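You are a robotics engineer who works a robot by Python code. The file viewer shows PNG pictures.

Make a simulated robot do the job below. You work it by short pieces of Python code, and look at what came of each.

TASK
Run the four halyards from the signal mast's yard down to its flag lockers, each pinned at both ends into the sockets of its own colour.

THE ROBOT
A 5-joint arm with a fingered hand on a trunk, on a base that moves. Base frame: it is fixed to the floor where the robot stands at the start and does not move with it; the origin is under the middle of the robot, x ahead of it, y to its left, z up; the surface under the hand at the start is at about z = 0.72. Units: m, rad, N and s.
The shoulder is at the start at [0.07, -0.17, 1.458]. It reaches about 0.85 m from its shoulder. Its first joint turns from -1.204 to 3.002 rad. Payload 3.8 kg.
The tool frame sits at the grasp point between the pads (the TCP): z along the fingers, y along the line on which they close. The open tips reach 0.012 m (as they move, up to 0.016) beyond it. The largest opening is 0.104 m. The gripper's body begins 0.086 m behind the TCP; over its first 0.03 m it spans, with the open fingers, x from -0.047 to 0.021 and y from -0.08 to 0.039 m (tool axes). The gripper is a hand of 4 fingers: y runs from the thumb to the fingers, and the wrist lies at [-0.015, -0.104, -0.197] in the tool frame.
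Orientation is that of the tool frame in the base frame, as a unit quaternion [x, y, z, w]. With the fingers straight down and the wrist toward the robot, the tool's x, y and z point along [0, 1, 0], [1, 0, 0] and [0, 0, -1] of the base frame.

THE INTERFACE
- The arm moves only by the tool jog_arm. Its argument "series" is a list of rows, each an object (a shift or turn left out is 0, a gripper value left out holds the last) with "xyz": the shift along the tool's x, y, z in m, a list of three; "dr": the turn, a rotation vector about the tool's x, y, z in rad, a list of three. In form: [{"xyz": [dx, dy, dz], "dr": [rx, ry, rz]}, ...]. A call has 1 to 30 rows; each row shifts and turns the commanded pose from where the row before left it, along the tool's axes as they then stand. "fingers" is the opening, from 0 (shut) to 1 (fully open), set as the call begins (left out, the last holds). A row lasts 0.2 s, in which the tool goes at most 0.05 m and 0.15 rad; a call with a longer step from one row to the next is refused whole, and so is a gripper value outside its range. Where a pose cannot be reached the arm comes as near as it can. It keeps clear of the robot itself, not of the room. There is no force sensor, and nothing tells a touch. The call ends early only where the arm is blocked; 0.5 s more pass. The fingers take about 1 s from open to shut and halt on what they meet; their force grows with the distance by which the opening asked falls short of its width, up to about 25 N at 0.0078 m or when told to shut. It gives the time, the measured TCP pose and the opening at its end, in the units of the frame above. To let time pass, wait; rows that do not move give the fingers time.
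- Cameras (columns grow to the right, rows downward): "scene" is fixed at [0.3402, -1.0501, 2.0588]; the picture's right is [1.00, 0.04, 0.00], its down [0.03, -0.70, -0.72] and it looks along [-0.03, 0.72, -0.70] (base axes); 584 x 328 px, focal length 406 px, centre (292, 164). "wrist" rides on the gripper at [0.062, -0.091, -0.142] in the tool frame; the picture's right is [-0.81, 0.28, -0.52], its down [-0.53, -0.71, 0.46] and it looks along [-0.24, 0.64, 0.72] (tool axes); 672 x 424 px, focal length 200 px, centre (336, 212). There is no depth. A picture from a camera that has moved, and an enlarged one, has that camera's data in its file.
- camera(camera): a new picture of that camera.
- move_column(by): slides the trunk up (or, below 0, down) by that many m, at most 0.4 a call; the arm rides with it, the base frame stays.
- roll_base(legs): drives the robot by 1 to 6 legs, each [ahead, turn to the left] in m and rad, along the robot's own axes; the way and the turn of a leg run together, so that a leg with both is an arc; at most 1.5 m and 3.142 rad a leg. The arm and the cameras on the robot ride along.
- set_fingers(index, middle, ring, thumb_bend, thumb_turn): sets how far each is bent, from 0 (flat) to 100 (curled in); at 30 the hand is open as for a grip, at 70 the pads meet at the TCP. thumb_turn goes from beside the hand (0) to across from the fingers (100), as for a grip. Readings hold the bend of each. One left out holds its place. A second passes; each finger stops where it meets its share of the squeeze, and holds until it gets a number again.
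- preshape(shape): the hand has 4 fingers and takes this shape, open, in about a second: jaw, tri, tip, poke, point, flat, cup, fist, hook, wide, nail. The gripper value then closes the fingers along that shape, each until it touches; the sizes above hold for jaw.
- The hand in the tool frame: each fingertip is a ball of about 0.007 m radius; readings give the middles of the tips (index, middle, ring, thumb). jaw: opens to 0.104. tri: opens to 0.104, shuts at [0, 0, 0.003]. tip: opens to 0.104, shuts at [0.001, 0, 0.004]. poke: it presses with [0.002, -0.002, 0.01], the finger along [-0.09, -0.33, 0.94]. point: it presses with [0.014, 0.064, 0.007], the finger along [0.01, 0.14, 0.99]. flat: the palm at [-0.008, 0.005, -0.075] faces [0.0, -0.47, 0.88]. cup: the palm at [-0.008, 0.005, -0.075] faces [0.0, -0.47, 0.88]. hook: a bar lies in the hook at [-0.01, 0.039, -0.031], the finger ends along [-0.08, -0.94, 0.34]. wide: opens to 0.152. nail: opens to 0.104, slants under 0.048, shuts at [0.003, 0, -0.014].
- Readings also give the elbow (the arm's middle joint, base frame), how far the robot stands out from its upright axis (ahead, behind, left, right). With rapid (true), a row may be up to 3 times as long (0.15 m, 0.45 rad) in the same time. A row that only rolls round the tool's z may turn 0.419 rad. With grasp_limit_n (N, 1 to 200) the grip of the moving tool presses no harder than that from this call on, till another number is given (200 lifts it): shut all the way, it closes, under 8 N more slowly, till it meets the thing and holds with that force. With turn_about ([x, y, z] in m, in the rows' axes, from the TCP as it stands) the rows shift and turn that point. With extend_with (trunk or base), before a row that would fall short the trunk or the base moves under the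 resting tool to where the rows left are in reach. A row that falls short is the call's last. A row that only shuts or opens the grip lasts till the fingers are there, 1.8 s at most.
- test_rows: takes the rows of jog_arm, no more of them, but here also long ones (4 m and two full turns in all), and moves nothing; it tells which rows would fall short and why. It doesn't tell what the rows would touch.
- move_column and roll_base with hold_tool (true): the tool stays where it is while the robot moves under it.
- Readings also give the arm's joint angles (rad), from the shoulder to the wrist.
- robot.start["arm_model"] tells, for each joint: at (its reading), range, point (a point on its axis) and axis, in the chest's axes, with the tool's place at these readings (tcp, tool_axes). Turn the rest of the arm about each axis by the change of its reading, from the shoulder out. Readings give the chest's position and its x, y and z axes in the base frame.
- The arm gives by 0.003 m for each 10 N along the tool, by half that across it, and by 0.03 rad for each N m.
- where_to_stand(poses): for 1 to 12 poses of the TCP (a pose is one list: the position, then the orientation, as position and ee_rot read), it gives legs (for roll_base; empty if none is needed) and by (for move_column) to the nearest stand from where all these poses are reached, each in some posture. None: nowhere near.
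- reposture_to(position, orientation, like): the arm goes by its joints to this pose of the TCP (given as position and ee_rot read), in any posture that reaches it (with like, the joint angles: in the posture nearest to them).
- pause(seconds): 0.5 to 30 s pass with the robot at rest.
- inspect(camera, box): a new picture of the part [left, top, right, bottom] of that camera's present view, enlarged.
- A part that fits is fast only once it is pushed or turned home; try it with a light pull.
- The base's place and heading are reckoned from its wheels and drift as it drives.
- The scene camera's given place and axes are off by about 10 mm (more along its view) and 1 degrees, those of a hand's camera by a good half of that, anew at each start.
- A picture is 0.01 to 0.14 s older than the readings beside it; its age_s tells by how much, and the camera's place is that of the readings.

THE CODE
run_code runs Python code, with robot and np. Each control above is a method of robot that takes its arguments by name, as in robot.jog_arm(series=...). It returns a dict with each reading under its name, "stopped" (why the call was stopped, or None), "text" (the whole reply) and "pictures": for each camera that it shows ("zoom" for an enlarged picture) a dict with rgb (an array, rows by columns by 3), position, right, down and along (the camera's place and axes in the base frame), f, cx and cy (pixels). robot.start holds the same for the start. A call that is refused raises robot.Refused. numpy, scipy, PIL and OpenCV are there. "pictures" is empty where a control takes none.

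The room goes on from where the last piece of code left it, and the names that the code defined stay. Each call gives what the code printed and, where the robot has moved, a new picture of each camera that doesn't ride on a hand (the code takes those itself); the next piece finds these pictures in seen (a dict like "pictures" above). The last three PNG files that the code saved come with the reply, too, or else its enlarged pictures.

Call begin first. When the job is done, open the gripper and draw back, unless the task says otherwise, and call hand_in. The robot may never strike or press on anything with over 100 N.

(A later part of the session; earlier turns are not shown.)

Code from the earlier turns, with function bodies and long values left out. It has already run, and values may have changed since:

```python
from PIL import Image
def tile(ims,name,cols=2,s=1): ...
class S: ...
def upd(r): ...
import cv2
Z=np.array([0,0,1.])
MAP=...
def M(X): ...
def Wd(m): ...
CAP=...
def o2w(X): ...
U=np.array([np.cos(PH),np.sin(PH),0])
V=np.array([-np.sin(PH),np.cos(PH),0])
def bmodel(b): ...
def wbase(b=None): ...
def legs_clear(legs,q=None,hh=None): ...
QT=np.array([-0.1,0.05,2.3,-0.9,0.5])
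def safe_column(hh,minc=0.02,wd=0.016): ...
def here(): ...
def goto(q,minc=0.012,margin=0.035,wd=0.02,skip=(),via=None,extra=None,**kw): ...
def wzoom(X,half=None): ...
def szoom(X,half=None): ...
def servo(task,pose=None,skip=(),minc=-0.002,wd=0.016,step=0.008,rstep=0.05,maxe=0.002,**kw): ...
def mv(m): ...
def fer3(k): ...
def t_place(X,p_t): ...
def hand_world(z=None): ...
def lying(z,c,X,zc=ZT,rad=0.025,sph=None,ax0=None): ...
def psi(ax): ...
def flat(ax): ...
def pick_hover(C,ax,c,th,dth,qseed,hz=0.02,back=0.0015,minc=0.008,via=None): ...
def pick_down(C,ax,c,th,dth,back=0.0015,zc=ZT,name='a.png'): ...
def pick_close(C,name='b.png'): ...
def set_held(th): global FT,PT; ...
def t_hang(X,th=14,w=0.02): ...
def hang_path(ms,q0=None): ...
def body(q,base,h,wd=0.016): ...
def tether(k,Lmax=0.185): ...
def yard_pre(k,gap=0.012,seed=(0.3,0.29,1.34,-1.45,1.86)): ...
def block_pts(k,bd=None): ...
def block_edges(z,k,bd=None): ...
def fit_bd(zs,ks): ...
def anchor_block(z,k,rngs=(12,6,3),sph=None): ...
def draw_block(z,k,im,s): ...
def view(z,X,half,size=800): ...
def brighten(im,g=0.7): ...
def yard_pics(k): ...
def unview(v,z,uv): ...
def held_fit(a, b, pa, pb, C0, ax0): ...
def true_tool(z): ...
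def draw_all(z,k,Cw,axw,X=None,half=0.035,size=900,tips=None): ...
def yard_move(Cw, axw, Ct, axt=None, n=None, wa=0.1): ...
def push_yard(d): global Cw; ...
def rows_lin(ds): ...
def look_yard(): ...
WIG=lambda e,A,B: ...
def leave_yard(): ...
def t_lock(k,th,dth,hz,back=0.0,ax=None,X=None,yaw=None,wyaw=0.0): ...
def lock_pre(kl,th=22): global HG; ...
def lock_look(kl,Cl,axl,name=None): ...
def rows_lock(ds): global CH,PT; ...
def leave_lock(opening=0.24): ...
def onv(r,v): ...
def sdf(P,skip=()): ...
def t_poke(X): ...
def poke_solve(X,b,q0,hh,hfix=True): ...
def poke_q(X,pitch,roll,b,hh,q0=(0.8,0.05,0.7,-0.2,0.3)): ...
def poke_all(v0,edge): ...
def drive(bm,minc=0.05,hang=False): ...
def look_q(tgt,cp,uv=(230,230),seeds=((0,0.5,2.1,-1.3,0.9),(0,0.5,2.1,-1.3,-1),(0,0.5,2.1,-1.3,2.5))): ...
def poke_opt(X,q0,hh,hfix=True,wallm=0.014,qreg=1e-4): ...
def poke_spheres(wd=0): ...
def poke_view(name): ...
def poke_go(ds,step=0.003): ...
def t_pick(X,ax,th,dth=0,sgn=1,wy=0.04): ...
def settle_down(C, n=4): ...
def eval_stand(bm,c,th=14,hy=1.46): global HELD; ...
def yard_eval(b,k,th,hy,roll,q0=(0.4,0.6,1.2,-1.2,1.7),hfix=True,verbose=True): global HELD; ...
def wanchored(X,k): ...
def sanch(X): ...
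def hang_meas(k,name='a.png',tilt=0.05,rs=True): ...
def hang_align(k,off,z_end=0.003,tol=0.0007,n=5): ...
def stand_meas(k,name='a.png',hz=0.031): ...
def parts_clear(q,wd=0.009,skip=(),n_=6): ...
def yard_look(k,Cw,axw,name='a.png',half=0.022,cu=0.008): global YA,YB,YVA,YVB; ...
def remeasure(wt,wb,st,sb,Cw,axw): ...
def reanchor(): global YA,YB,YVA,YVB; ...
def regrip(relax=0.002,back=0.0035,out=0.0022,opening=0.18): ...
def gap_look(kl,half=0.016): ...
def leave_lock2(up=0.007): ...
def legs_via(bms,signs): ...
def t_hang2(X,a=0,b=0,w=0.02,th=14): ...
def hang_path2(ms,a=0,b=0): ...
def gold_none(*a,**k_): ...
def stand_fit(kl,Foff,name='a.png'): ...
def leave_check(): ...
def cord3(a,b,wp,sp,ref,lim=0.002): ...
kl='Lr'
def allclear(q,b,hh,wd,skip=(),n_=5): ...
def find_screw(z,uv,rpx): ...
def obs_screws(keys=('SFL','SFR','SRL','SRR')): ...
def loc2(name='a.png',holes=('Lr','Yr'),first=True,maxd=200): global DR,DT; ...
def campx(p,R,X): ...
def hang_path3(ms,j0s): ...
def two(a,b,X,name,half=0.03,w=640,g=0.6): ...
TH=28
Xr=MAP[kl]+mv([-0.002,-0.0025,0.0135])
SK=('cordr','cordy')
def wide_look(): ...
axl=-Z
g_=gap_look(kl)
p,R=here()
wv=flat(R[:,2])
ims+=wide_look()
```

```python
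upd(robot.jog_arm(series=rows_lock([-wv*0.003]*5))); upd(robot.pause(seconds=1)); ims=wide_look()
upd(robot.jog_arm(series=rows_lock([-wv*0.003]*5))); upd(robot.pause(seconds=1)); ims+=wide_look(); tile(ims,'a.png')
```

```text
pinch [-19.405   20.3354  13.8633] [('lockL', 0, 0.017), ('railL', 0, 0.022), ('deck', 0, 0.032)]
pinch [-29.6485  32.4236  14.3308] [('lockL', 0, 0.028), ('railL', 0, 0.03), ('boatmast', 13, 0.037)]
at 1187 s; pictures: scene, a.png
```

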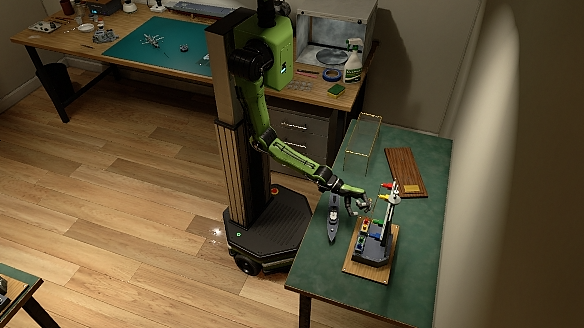

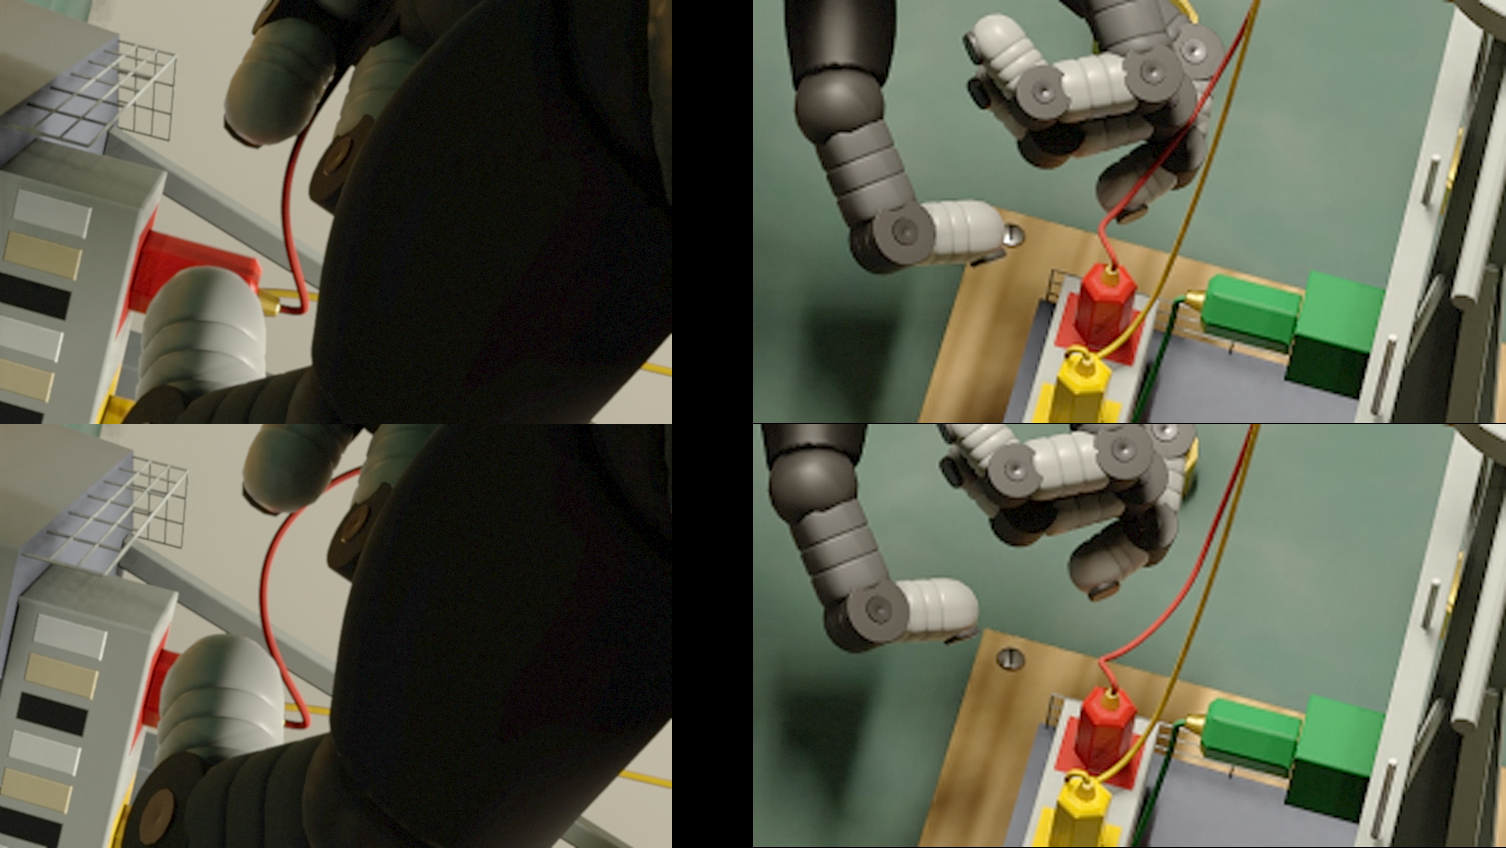

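```python
CAP['plugLr']=([0,0.06,0.795],[0,0.06,0.813],0.007)
servo(t_lock(kl,TH,2,0,back=0.058,X=Xr+Z*0.008),wd=.028,skip=SK,minc=0.015)
servo(t_lock(kl,22,4,0,back=0.0,X=Wd([-0.075,0.075,0.835])),wd=.028,minc=0.015); print(allclear(S.q,wbase(),S.h,0.028,(),4))
ims=[]
for kk in ('Lr','Ly','Lg','Lb'):
    X=MAP[kk]+Z*0.008; ims.append(brighten(view(wzoom(X),X,0.022,400)['rgb'],0.6))
for kk in ('Yr','Yy','Yg','Yb'):
    X=MAP[kk]-U*0.005; ims.append(brighten(view(szoom(X,10),X,0.018,400)['rgb'],0.7))
tile(ims,'a.png',cols=4)
```

```text
[('boatmast', 13, 0.028), ('cordr', 4, 0.045), ('boatsup', 10, 0.051), ('plugLr', 2, 0.051)]
at 1190 s; pictures: scene, a.png
```

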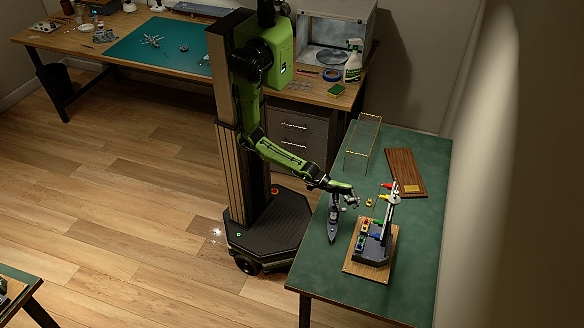

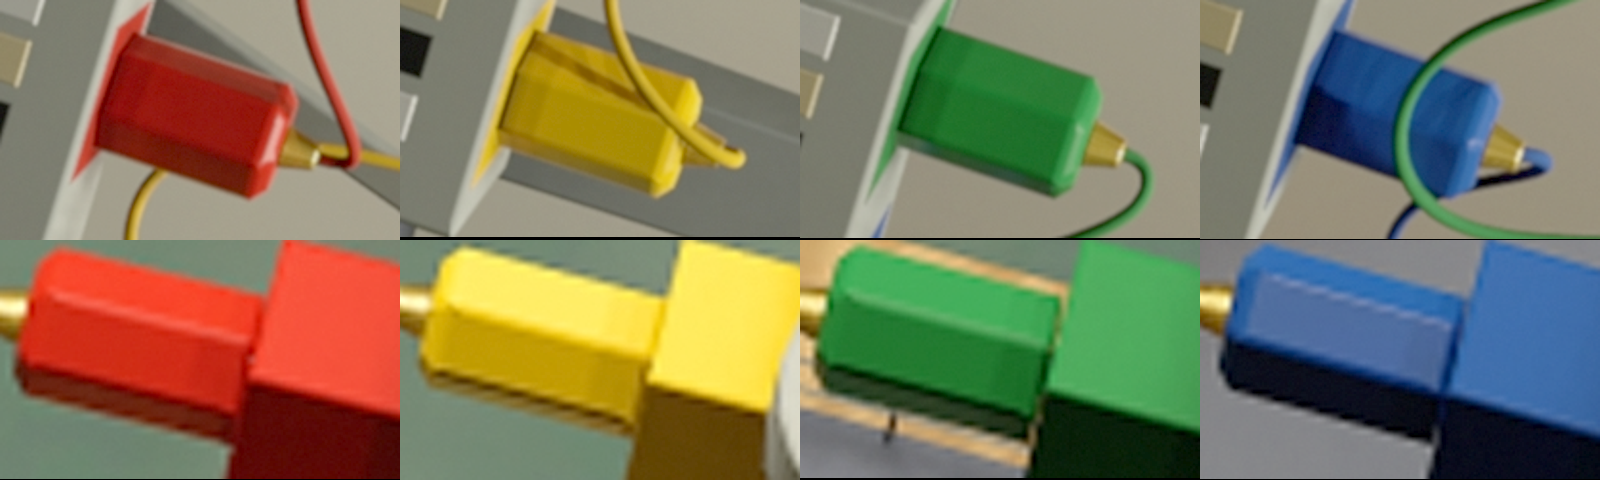

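```python
ims=[]
for kk in ('Yr','Yy','Yg','Yb'):
    X=MAP[kk]-U*0.010; acc=None
    us=np.arange(-0.030,0.008,0.00005); ws=np.arange(-0.011,0.011,0.00005)
    for it in range(4):
        z=szoom(X,10); d=X-z['position']; d/=np.linalg.norm(d); wv_=np.cross(d,U); wv_/=np.linalg.norm(wv_)
        P=MAP[kk][None,None]+us[None,:,None]*U+ws[:,None,None]*wv_; D=P-z['position']; zz=D@z['along']
        mx=(z['cx']+z['f']*(D@z['right'])/zz-0.5).astype(np.float32); my=(z['cy']+z['f']*(D@z['down'])/zz-0.5).astype(np.float32)
        im=cv2.remap(z['rgb'],mx,my,cv2.INTER_CUBIC).astype(np.float32); acc=im if acc is None else acc+im
    im=brighten((acc/4).astype(np.uint8),0.65).copy()
    for u_ in (-0.020,-0.025,0): c=int((u_+0.030)/0.00005); im[::6,c]=(255,0,255)
    ims.append(im)
tile(ims,'a.png',cols=2)
```

```text
at 1190 s; pictures: a.png
```

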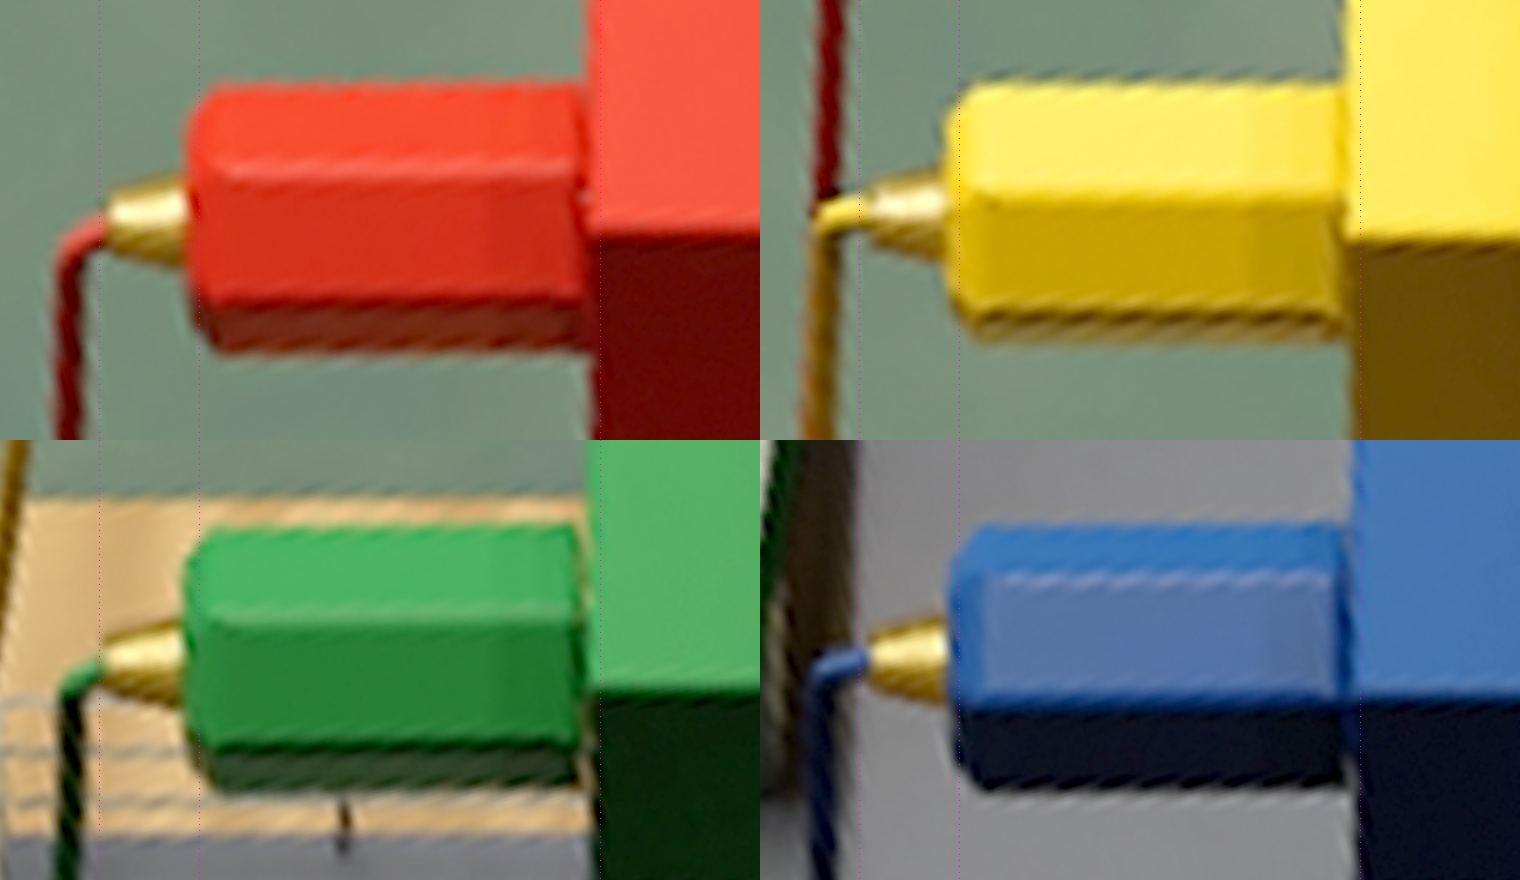

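```python
def rect_lock(get):
    ims=[]
    for kk in ('Lr','Ly','Lg','Lb'):
        X=MAP[kk]+Z*0.010; acc=None
        us=np.arange(-0.008,0.030,0.00005); ws=np.arange(-0.011,0.011,0.00005)
        z=get(X); d=X-z['position']; d/=np.linalg.norm(d); wv_=np.cross(d,Z); wv_/=np.linalg.norm(wv_); print(kk,'elev',round(np.degrees(np.arcsin(-d[2])),1))
        P=MAP[kk][None,None]+us[None,:,None]*Z+ws[:,None,None]*wv_; D=P-z['position']; zz=D@z['along']
        mx=(z['cx']+z['f']*(D@z['right'])/zz-0.5).astype(np.float32); my=(z['cy']+z['f']*(D@z['down'])/zz-0.5).astype(np.float32)
        im=brighten(cv2.remap(z['rgb'],mx,my,cv2.INTER_CUBIC),0.6).copy()
        for u_ in (0.020,0.025,0): c=int((u_+0.008)/0.00005); im[::6,c]=(255,0,255)
        ims.append(im)
    return ims
tile(rect_lock(wzoom),'a.png',cols=2)
```

```text
Lr elev 4.8
Ly elev 4.6
Lg elev 4.2
Lb elev 3.9
at 1190 s; pictures: a.png
```

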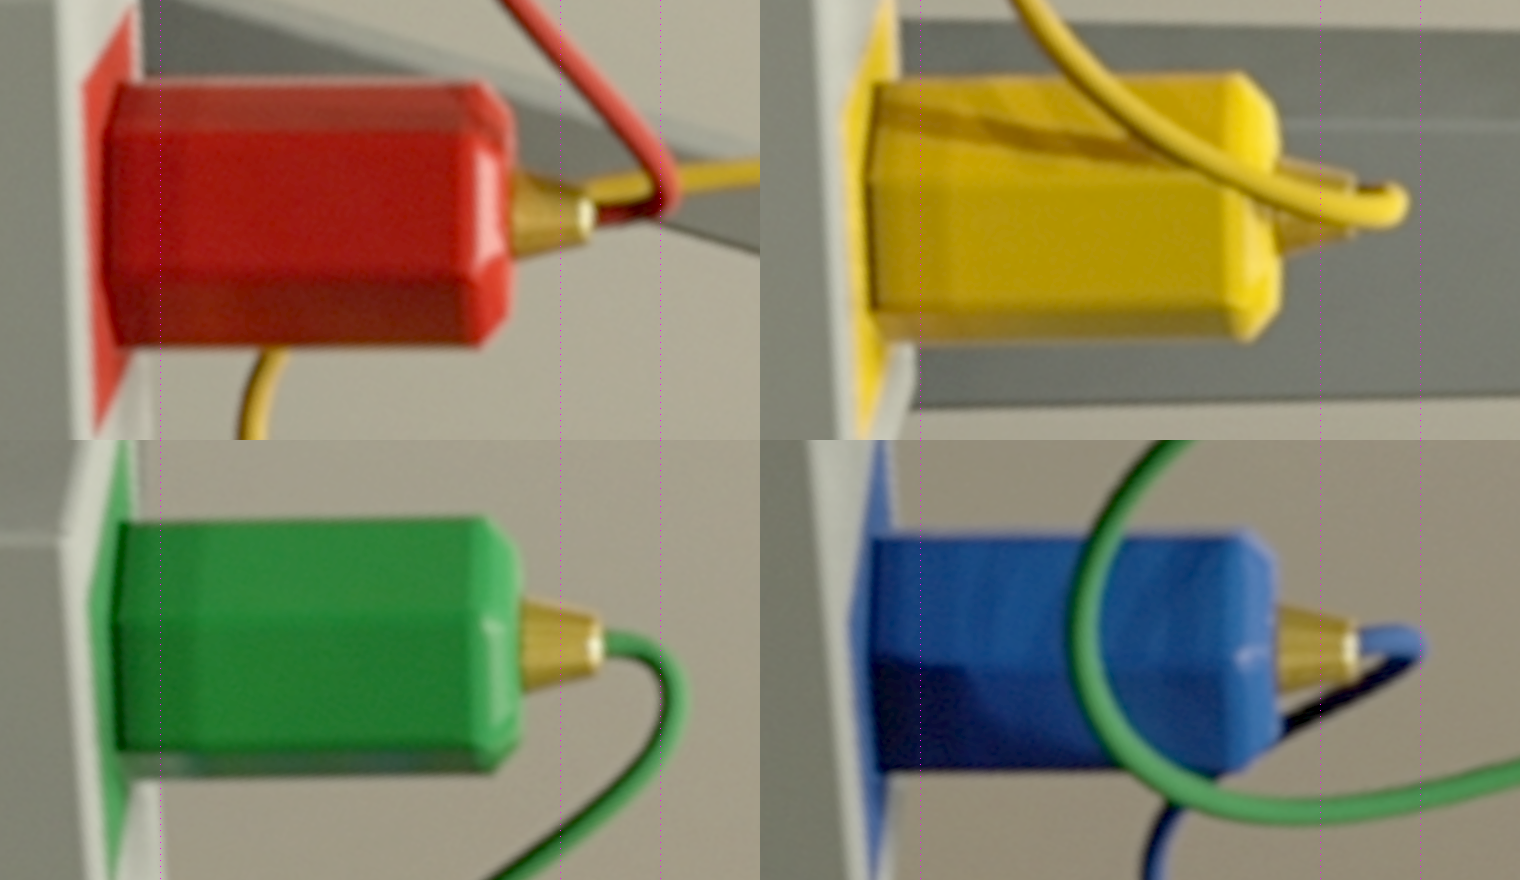

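```python
safe_column(1.46,wd=0.028)
goto(QT,wd=0.028,minc=0.04,margin=0.06)
legs=[[-0.16,0]]; print(legs_clear(legs)); r=upd(robot.roll_base(legs=legs)); print(r['stopped'],bmodel(wbase()))
upd(robot.preshape(shape='jaw')); upd(robot.jog_arm(series=[{}]*3,fingers=1.0)); upd(robot.pause(seconds=6))
print(S.w,M(o2w(S.p)),allclear(S.q,wbase(),S.h,0.1,(),3))
s0=robot.start['pictures']['scene']['rgb']; s1=robot.camera(camera='scene')['pictures']['scene']['rgb']
cr_=lambda im:cv2.resize(im[95:328,275:470],None,fx=3.5,fy=3.5,interpolation=cv2.INTER_CUBIC)
tile([cr_(s0),cr_(s1)],'a.png')
tile([cv2.resize(x,None,fx=1.3,fy=1.3,interpolation=cv2.INTER_CUBIC) for x in (s0,s1)],'b.png')
z=szoom(Wd([0.02,0,0.87]),60); Image.fromarray(brighten(cv2.resize(z['rgb'],None,fx=2,fy=2,interpolation=cv2.INTER_CUBIC),0.75)).save('c.png')
```

```text
path (0.0506, 'plugYr', 4)
at [-0.0761  0.106   1.1795] q err [-0.008  0.004  0.009  0.006  0.006] h 1.4596 w 0.0265
(0.2037, 'mtop', 2)
None [ -0.7127   0.3816 -10.7313]
0.0968 [-0.2313  0.136   1.1797] [('mtop', 2, 0.308), ('mtop2', 2, 0.317), ('disc', 2, 0.323)]
at 1210 s; pictures: scene, a.png, b.png, c.png
```

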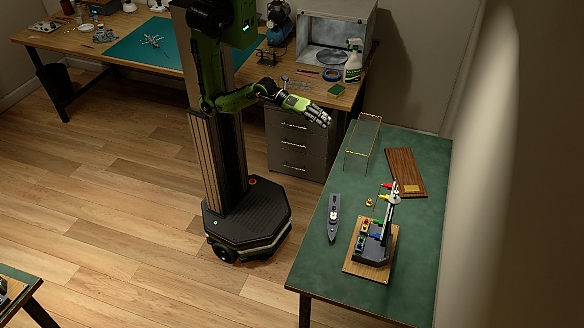

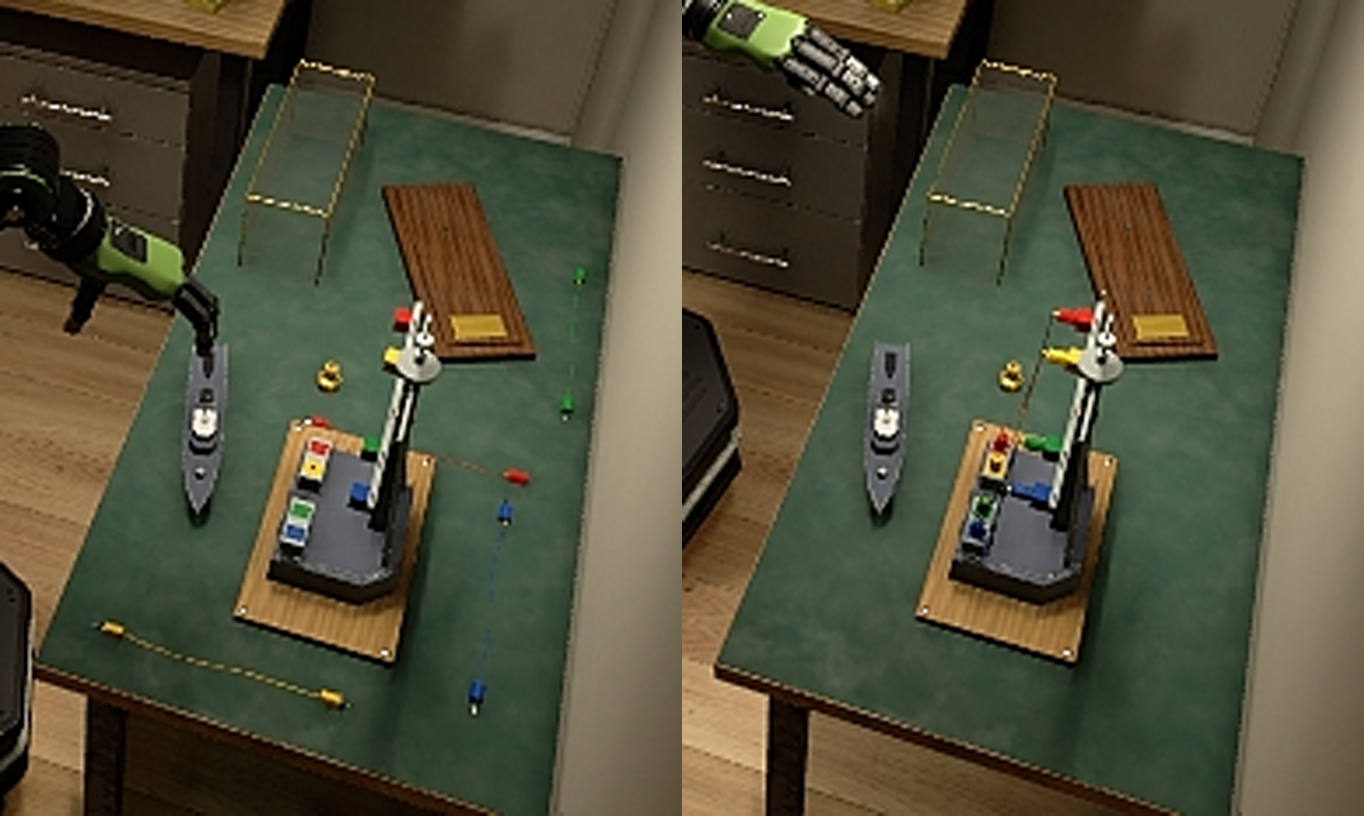

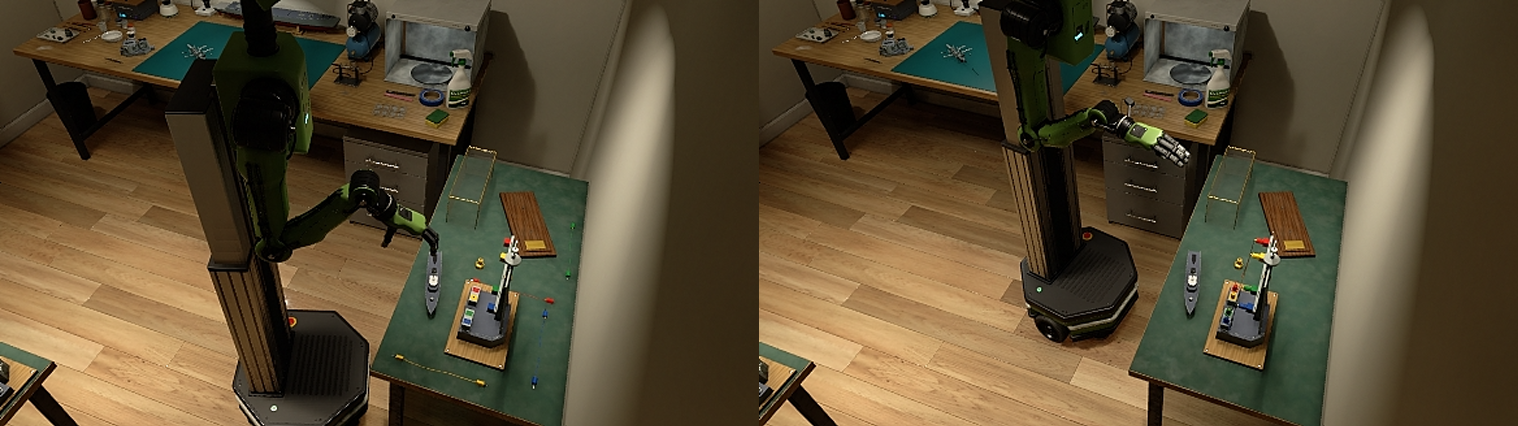

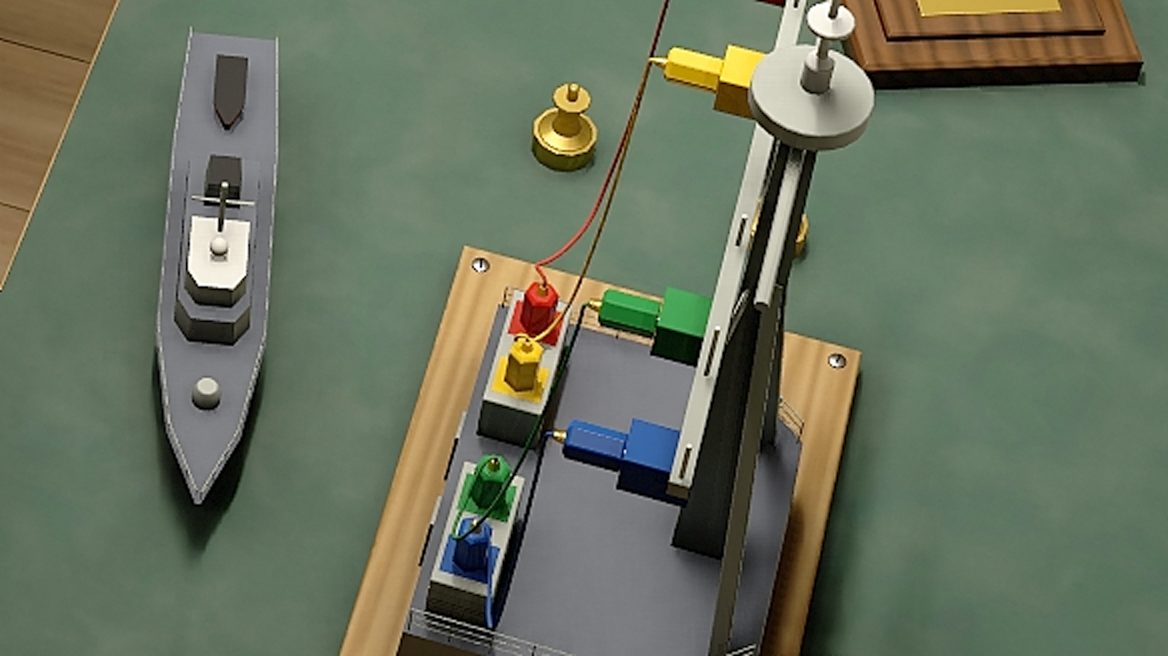

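Request:
hand_in()

```text
Handed in.
```

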